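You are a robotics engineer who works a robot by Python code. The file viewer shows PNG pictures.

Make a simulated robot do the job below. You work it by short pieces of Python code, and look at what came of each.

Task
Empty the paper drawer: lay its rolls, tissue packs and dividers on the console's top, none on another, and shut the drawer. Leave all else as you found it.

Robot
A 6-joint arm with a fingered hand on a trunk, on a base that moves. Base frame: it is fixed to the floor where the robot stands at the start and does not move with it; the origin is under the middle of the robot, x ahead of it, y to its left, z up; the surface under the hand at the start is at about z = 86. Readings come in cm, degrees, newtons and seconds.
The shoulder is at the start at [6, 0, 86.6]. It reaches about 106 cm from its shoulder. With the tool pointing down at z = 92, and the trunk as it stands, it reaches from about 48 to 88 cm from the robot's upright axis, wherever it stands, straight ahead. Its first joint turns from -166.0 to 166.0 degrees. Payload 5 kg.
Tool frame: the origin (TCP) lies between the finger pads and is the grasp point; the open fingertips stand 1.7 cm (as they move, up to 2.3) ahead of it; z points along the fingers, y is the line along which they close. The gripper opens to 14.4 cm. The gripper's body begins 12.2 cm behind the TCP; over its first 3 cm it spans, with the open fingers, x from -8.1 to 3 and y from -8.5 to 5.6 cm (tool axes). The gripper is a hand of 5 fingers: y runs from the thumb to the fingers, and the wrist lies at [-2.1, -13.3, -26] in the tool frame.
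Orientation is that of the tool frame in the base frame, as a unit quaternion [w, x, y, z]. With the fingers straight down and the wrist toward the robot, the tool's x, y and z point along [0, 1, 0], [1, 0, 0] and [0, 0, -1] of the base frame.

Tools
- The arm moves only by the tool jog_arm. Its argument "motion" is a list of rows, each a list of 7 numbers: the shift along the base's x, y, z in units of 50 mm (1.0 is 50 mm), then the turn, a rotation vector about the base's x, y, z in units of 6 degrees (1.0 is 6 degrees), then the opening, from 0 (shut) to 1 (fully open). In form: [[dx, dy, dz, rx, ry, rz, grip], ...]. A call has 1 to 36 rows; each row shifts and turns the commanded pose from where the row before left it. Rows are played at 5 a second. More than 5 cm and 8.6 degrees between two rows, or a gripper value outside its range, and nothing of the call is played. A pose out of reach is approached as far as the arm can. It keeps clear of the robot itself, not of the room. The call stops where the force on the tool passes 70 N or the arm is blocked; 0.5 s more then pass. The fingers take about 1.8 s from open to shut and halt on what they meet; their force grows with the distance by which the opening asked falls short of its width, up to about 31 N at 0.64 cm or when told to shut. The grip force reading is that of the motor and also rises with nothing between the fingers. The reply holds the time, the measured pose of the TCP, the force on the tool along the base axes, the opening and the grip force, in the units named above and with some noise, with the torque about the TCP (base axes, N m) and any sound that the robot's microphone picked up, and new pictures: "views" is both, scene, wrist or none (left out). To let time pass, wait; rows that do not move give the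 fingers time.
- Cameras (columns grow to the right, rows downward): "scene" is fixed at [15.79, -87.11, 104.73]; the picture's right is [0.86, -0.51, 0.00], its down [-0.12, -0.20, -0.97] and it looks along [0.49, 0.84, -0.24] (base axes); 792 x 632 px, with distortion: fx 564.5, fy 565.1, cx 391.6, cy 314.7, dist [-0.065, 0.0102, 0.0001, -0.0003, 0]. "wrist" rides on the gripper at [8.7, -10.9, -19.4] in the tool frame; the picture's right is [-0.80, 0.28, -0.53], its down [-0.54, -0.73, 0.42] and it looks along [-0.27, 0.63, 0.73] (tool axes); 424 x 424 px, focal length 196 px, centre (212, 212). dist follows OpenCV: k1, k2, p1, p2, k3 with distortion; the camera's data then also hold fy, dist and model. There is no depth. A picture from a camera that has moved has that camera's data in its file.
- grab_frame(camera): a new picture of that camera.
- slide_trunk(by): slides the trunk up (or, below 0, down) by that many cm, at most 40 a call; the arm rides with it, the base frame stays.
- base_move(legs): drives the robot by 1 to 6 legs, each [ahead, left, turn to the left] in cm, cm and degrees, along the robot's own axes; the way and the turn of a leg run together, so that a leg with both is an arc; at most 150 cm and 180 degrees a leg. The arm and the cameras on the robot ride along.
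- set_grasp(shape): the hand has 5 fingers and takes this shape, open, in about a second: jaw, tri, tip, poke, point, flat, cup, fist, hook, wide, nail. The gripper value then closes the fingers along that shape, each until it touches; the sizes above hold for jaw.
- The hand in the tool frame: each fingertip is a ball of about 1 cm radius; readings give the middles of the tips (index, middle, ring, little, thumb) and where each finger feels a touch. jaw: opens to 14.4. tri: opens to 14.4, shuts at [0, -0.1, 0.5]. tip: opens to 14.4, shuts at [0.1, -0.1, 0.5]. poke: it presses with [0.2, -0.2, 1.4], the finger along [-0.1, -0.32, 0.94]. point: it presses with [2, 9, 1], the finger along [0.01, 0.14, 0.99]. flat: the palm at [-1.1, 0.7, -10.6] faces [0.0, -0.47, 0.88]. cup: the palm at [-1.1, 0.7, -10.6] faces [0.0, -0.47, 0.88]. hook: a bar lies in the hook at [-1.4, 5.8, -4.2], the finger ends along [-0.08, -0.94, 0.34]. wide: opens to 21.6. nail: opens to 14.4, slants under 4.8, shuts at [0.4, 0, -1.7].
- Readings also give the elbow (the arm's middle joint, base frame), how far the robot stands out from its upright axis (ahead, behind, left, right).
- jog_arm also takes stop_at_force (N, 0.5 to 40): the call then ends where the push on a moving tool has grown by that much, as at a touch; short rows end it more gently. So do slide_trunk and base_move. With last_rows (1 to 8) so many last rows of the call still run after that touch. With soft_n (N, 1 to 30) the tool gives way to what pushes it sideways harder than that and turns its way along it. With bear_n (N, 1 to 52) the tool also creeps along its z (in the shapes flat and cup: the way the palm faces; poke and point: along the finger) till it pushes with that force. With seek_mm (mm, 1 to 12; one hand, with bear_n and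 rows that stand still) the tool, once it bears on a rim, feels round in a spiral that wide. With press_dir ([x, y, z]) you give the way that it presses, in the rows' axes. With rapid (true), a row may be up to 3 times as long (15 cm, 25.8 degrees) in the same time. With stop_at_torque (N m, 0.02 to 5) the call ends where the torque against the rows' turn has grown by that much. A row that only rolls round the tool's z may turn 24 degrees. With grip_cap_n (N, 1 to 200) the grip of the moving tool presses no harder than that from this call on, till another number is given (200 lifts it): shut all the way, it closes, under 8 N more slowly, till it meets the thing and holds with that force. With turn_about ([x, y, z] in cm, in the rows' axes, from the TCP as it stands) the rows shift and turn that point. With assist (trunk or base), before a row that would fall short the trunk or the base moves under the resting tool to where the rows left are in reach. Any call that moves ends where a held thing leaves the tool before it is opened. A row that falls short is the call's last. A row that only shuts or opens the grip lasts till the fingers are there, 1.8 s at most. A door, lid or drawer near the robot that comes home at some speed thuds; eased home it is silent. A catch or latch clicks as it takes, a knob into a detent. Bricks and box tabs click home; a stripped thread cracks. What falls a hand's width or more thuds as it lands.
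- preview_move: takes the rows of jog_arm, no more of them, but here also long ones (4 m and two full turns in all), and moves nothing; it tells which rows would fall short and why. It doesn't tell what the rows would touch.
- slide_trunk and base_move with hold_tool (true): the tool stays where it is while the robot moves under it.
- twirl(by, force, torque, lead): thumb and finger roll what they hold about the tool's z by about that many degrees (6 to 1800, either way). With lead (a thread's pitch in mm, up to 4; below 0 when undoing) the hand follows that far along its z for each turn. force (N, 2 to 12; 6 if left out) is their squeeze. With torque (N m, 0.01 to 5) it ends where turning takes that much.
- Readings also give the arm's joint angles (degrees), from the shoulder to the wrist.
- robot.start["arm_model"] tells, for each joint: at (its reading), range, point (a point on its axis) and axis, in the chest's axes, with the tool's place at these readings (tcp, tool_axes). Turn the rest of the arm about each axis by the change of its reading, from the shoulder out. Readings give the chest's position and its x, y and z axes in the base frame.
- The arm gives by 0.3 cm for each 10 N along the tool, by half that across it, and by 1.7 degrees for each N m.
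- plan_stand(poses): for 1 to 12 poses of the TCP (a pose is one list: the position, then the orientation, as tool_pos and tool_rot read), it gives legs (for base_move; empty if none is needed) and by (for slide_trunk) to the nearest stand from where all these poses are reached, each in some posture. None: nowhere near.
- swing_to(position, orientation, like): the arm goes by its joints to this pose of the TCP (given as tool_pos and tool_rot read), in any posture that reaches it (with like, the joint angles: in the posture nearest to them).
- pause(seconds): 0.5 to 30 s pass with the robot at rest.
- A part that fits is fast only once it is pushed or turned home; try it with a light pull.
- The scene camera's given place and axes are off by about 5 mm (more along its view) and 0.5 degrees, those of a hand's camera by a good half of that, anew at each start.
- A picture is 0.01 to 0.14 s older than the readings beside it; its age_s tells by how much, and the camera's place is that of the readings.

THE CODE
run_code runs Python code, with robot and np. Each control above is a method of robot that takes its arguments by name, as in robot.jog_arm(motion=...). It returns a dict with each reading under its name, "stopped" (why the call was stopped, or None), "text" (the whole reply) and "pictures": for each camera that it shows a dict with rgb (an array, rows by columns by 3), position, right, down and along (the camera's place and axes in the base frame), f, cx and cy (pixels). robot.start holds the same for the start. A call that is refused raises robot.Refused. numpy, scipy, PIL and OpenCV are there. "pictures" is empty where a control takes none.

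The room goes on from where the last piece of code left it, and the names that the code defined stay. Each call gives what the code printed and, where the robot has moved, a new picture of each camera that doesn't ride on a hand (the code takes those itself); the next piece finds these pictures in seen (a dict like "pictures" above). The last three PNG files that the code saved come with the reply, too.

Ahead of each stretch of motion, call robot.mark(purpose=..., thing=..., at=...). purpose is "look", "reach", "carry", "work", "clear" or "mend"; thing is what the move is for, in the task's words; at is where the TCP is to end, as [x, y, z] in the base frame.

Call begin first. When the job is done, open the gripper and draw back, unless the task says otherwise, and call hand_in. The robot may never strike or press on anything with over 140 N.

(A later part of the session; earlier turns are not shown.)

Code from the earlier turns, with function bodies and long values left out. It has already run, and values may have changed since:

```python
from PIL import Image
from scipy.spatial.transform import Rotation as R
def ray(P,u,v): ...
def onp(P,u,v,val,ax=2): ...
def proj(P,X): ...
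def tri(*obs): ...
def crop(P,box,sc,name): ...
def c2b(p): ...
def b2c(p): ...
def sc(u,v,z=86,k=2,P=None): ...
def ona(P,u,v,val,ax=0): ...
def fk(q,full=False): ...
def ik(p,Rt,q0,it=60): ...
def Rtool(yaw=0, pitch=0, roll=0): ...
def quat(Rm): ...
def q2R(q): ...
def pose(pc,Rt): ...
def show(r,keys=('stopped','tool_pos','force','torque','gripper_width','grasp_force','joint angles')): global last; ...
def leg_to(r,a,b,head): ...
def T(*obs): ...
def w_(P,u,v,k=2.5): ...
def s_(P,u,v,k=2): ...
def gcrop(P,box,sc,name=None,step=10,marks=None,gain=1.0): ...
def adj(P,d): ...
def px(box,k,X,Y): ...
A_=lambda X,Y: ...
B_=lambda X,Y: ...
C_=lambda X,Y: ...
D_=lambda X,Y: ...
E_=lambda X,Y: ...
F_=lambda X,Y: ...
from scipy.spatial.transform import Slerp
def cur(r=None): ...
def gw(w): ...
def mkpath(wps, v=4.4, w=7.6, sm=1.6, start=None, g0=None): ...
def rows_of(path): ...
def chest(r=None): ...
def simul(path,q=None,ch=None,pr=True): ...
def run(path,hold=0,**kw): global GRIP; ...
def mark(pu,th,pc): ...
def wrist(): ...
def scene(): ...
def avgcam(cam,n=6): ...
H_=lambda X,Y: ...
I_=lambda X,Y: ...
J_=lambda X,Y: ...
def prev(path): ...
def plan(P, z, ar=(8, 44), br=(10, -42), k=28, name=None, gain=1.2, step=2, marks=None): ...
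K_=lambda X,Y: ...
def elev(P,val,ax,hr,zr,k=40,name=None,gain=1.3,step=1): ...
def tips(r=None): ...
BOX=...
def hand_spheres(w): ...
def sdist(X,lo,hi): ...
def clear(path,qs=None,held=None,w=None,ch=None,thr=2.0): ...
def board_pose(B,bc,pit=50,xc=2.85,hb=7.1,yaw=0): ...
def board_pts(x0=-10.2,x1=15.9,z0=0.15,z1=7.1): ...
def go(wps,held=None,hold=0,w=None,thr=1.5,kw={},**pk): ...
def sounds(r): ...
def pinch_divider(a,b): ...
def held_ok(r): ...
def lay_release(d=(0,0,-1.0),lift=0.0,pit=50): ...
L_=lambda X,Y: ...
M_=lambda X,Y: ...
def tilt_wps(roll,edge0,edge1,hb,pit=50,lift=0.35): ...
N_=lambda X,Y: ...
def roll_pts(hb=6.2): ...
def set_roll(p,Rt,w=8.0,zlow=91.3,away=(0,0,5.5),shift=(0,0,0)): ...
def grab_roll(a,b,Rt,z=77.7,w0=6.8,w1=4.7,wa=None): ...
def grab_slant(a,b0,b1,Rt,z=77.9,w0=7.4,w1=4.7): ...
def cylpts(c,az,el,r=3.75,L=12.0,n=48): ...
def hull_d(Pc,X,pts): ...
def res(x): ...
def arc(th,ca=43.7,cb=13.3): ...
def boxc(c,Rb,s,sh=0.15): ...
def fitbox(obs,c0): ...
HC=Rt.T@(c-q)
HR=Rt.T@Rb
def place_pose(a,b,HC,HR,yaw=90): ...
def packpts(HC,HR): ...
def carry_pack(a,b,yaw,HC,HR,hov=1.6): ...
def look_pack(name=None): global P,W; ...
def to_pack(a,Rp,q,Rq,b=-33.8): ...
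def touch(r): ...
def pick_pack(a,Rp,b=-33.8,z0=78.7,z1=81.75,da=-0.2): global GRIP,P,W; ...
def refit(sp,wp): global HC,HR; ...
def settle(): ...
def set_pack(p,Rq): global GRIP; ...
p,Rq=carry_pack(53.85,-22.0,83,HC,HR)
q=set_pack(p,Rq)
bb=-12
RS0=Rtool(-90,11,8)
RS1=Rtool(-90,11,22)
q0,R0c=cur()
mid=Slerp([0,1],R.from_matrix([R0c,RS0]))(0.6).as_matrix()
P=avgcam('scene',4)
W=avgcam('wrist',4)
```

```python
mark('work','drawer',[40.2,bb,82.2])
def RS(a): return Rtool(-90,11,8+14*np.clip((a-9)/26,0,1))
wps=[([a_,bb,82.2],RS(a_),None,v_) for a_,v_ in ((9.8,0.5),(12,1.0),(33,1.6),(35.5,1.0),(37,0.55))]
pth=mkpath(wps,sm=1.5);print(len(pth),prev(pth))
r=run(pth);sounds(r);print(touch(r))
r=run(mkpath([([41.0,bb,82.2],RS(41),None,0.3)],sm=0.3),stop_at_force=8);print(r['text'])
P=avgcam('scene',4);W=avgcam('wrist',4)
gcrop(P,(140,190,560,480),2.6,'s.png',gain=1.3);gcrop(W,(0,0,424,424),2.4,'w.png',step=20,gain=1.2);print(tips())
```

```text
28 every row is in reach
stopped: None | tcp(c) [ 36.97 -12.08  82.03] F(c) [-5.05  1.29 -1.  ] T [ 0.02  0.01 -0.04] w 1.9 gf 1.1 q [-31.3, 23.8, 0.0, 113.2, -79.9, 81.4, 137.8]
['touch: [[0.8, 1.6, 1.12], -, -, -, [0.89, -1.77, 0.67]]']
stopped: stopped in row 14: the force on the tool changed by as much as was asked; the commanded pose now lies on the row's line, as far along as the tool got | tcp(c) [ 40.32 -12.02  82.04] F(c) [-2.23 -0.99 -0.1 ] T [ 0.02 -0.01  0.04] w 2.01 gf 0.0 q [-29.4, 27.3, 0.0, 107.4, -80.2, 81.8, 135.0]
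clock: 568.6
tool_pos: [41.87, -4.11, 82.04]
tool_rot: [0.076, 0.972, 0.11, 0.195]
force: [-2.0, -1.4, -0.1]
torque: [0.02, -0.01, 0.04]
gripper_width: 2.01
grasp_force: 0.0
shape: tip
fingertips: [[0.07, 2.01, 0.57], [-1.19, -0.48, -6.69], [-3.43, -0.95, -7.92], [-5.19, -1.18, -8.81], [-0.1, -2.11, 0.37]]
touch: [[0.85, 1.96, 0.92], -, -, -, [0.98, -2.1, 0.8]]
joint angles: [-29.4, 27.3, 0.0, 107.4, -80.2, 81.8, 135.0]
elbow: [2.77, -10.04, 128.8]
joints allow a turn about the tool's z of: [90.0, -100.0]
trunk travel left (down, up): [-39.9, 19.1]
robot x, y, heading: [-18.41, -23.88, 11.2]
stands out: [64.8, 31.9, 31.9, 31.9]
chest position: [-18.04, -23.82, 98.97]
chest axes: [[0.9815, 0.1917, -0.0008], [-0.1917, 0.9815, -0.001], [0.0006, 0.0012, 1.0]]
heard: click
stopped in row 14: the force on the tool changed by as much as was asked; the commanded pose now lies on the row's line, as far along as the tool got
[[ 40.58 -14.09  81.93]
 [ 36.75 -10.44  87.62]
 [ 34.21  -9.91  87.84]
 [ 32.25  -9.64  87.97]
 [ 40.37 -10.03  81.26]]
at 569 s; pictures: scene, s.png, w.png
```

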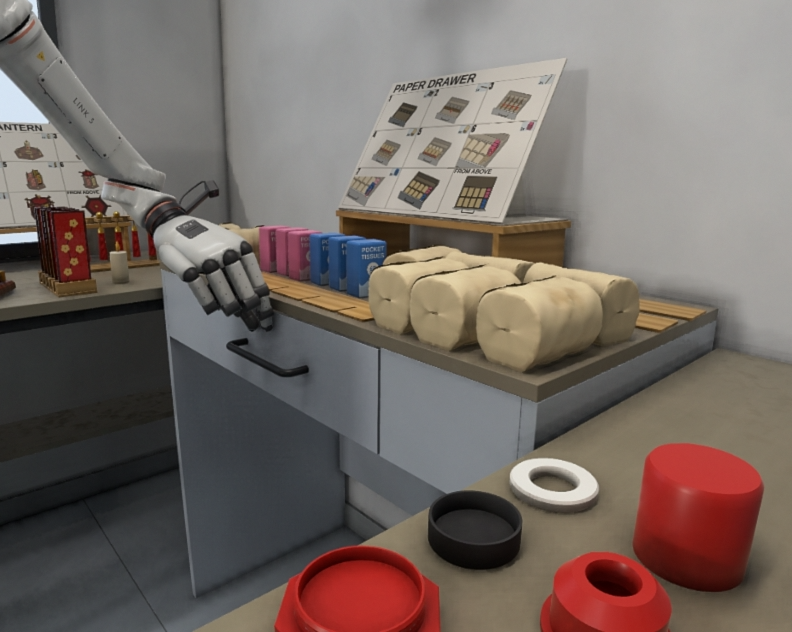

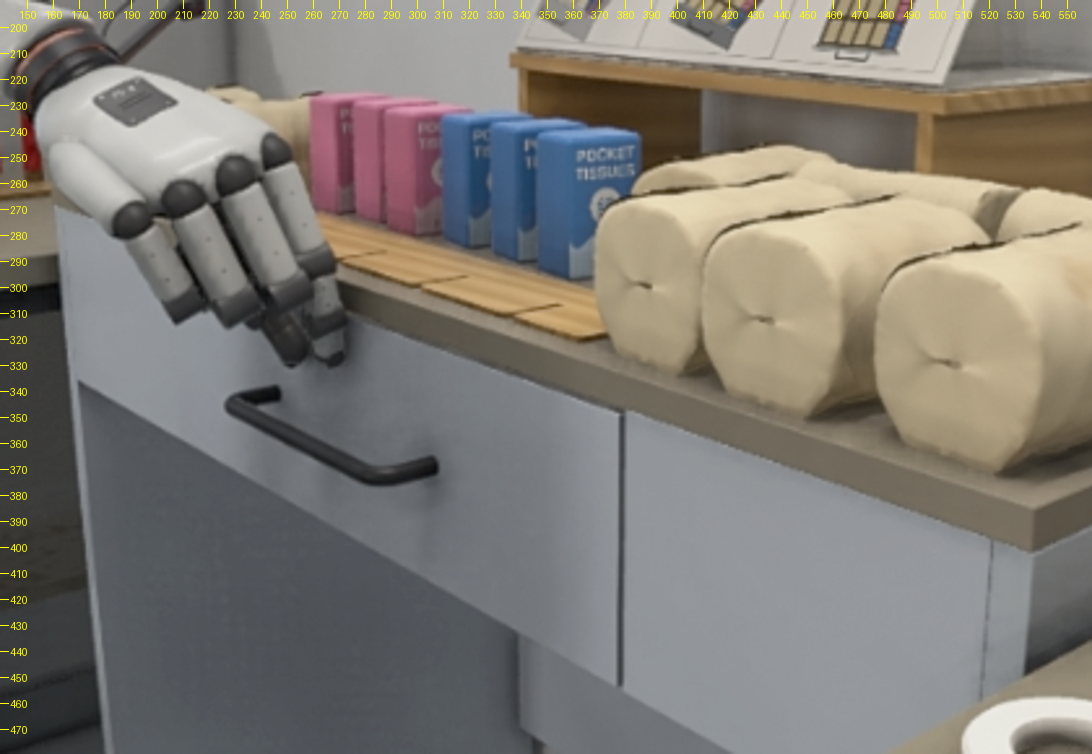

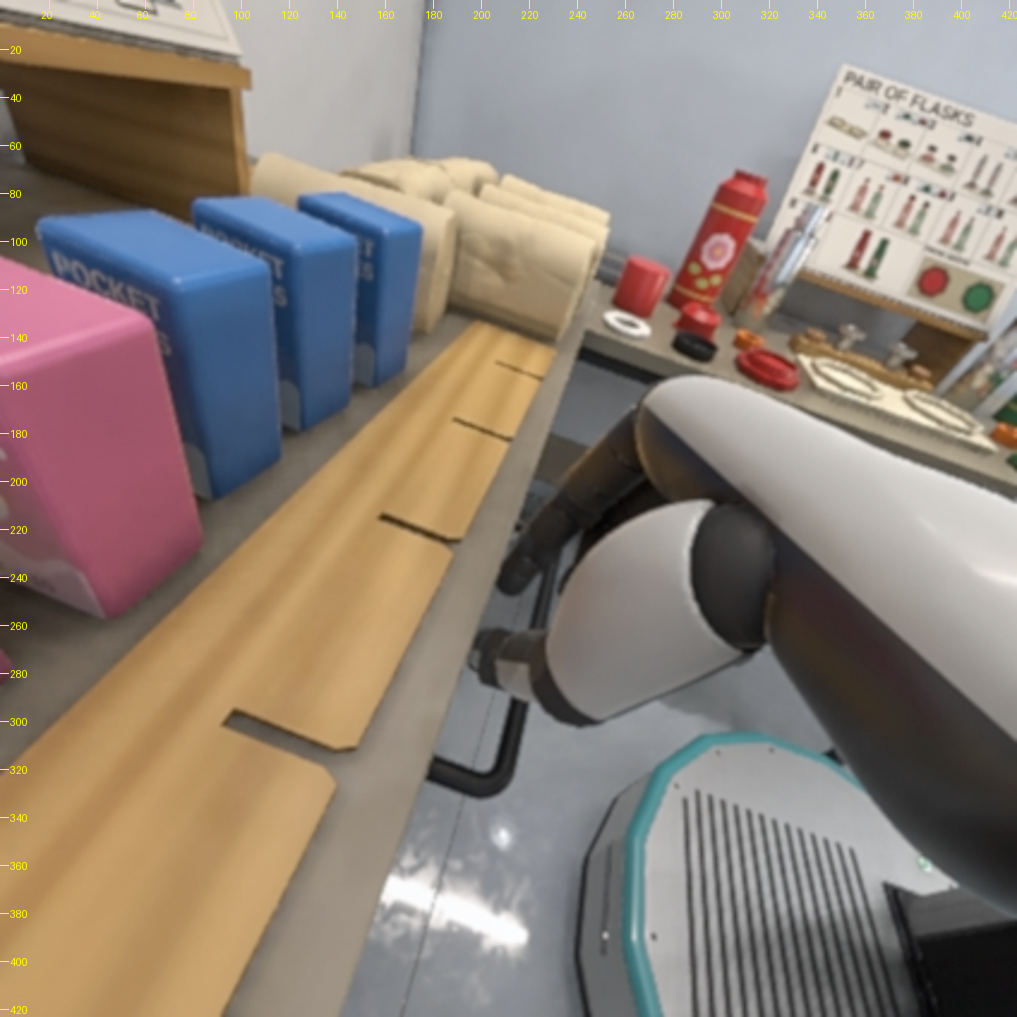

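```python
mark('clear','drawer',[24,-12,100])
for k in ('front','sideL','sideR','part','fwall'): BOX.pop(k,None)
r=go([([37,bb,85],RS1,None,1.8),([24,bb,100],Rtool(-75,11,12),1.0,3.5)],sm=2,hold=2,kw=dict(grip_cap_n=200))
P=avgcam('scene',8);W=avgcam('wrist',4)
gcrop(P,(0,0,792,632),1.5,'s.png',step=0,gain=1.1);gcrop(W,(0,0,424,424),2.4,'w.png',step=0,gain=1.2)
S0=robot.start['pictures']['scene']['rgb']
Image.fromarray(np.vstack([S0[30:500],P['rgb'][30:500].astype(np.uint8)])).resize((1030,1222)).save('cmp.png')
```

```text
n 12 maxerr 0.01 maxdq [1.2  4.42 2.38 0.37 2.96 5.22] min [-39.22 -10.47 107.04 -80.22  81.91  99.53] max [-29.45  27.57 123.5  -78.58 100.38 134.88] end [-39.22 -10.47 123.5  -79.32 100.38  99.53]
near: {'top': (-0.9, 'h16', 0)}
stopped: None | tcp(c) [ 24.   -12.03 100.07] F(c) [ 0.26 -0.76  0.5 ] T [ 0.06 -0.01  0.  ] w 13.64 gf 0.0 q [-39.2, -11.1, 0.0, 124.0, -79.3, 99.5, 100.1]
at 572 s; pictures: scene, s.png, w.png, cmp.png
```

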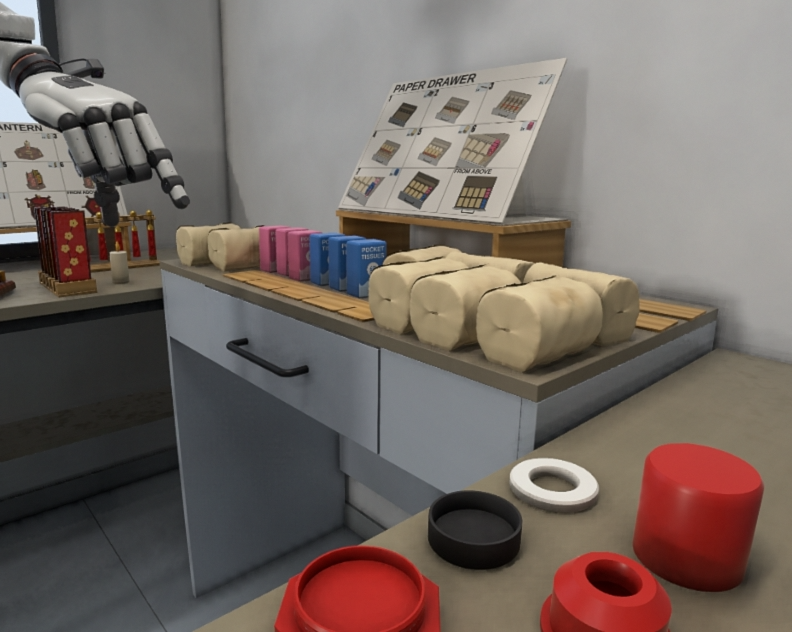

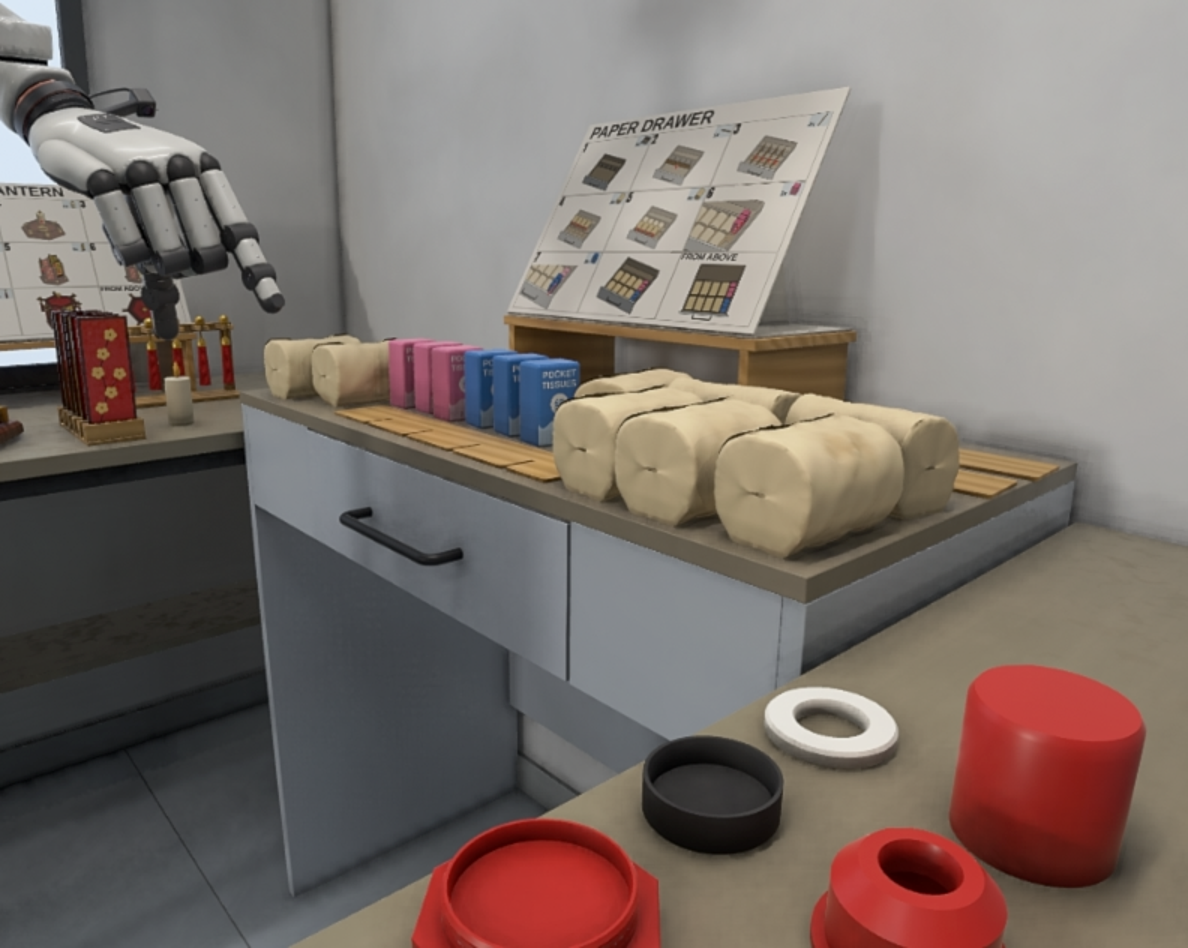

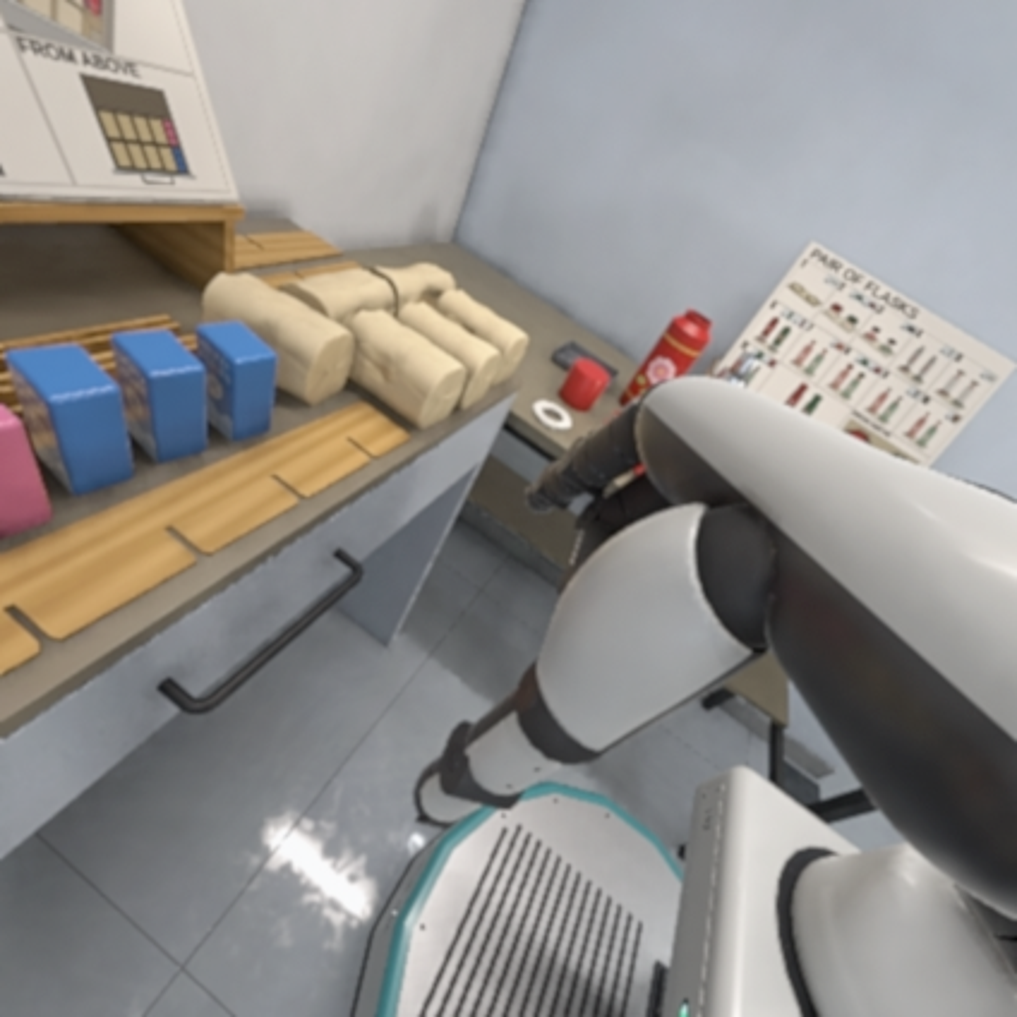

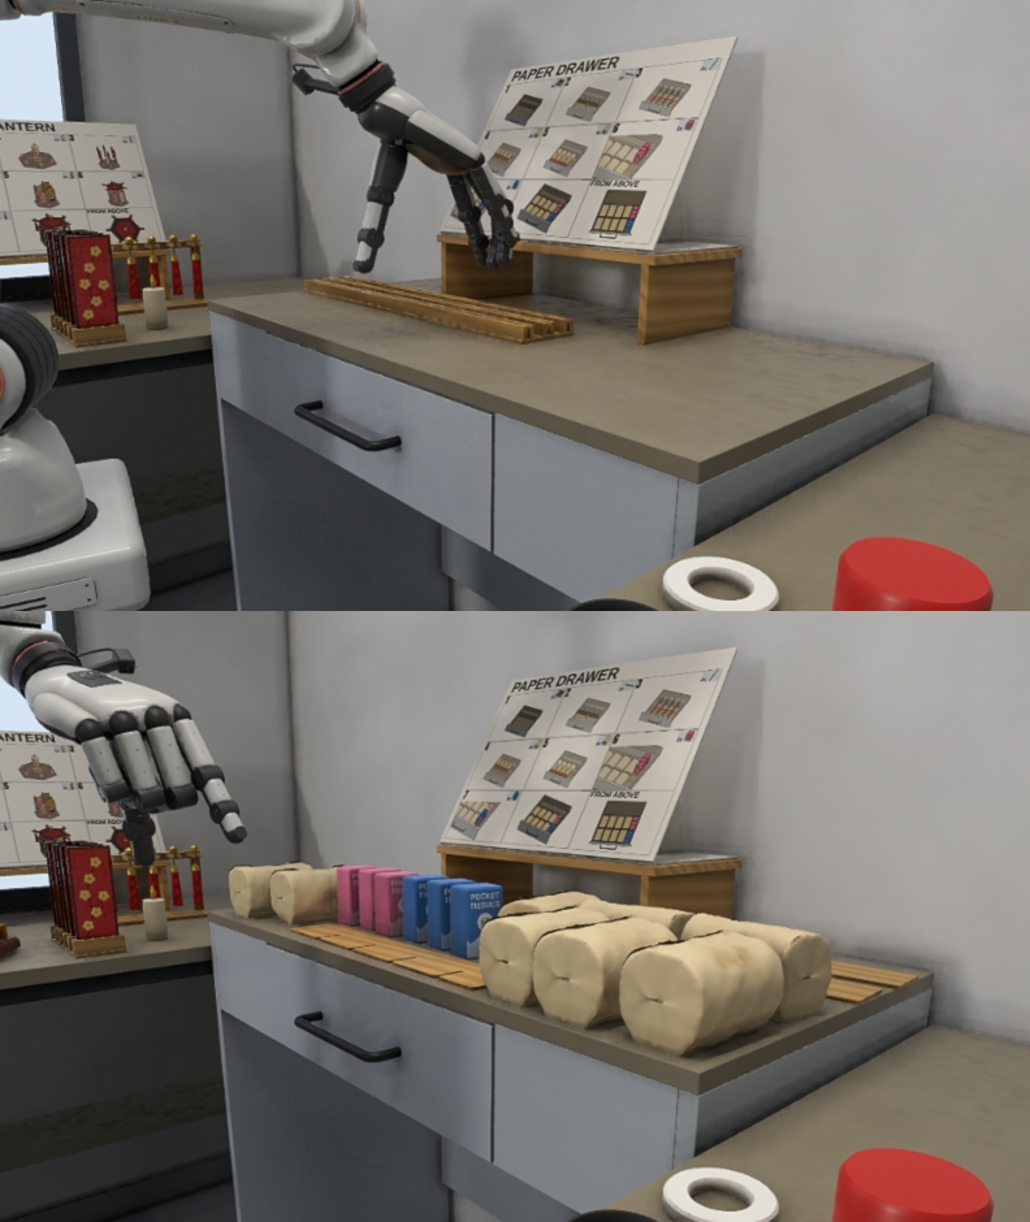

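Request:
hand_in()

```text
Handed in.
```

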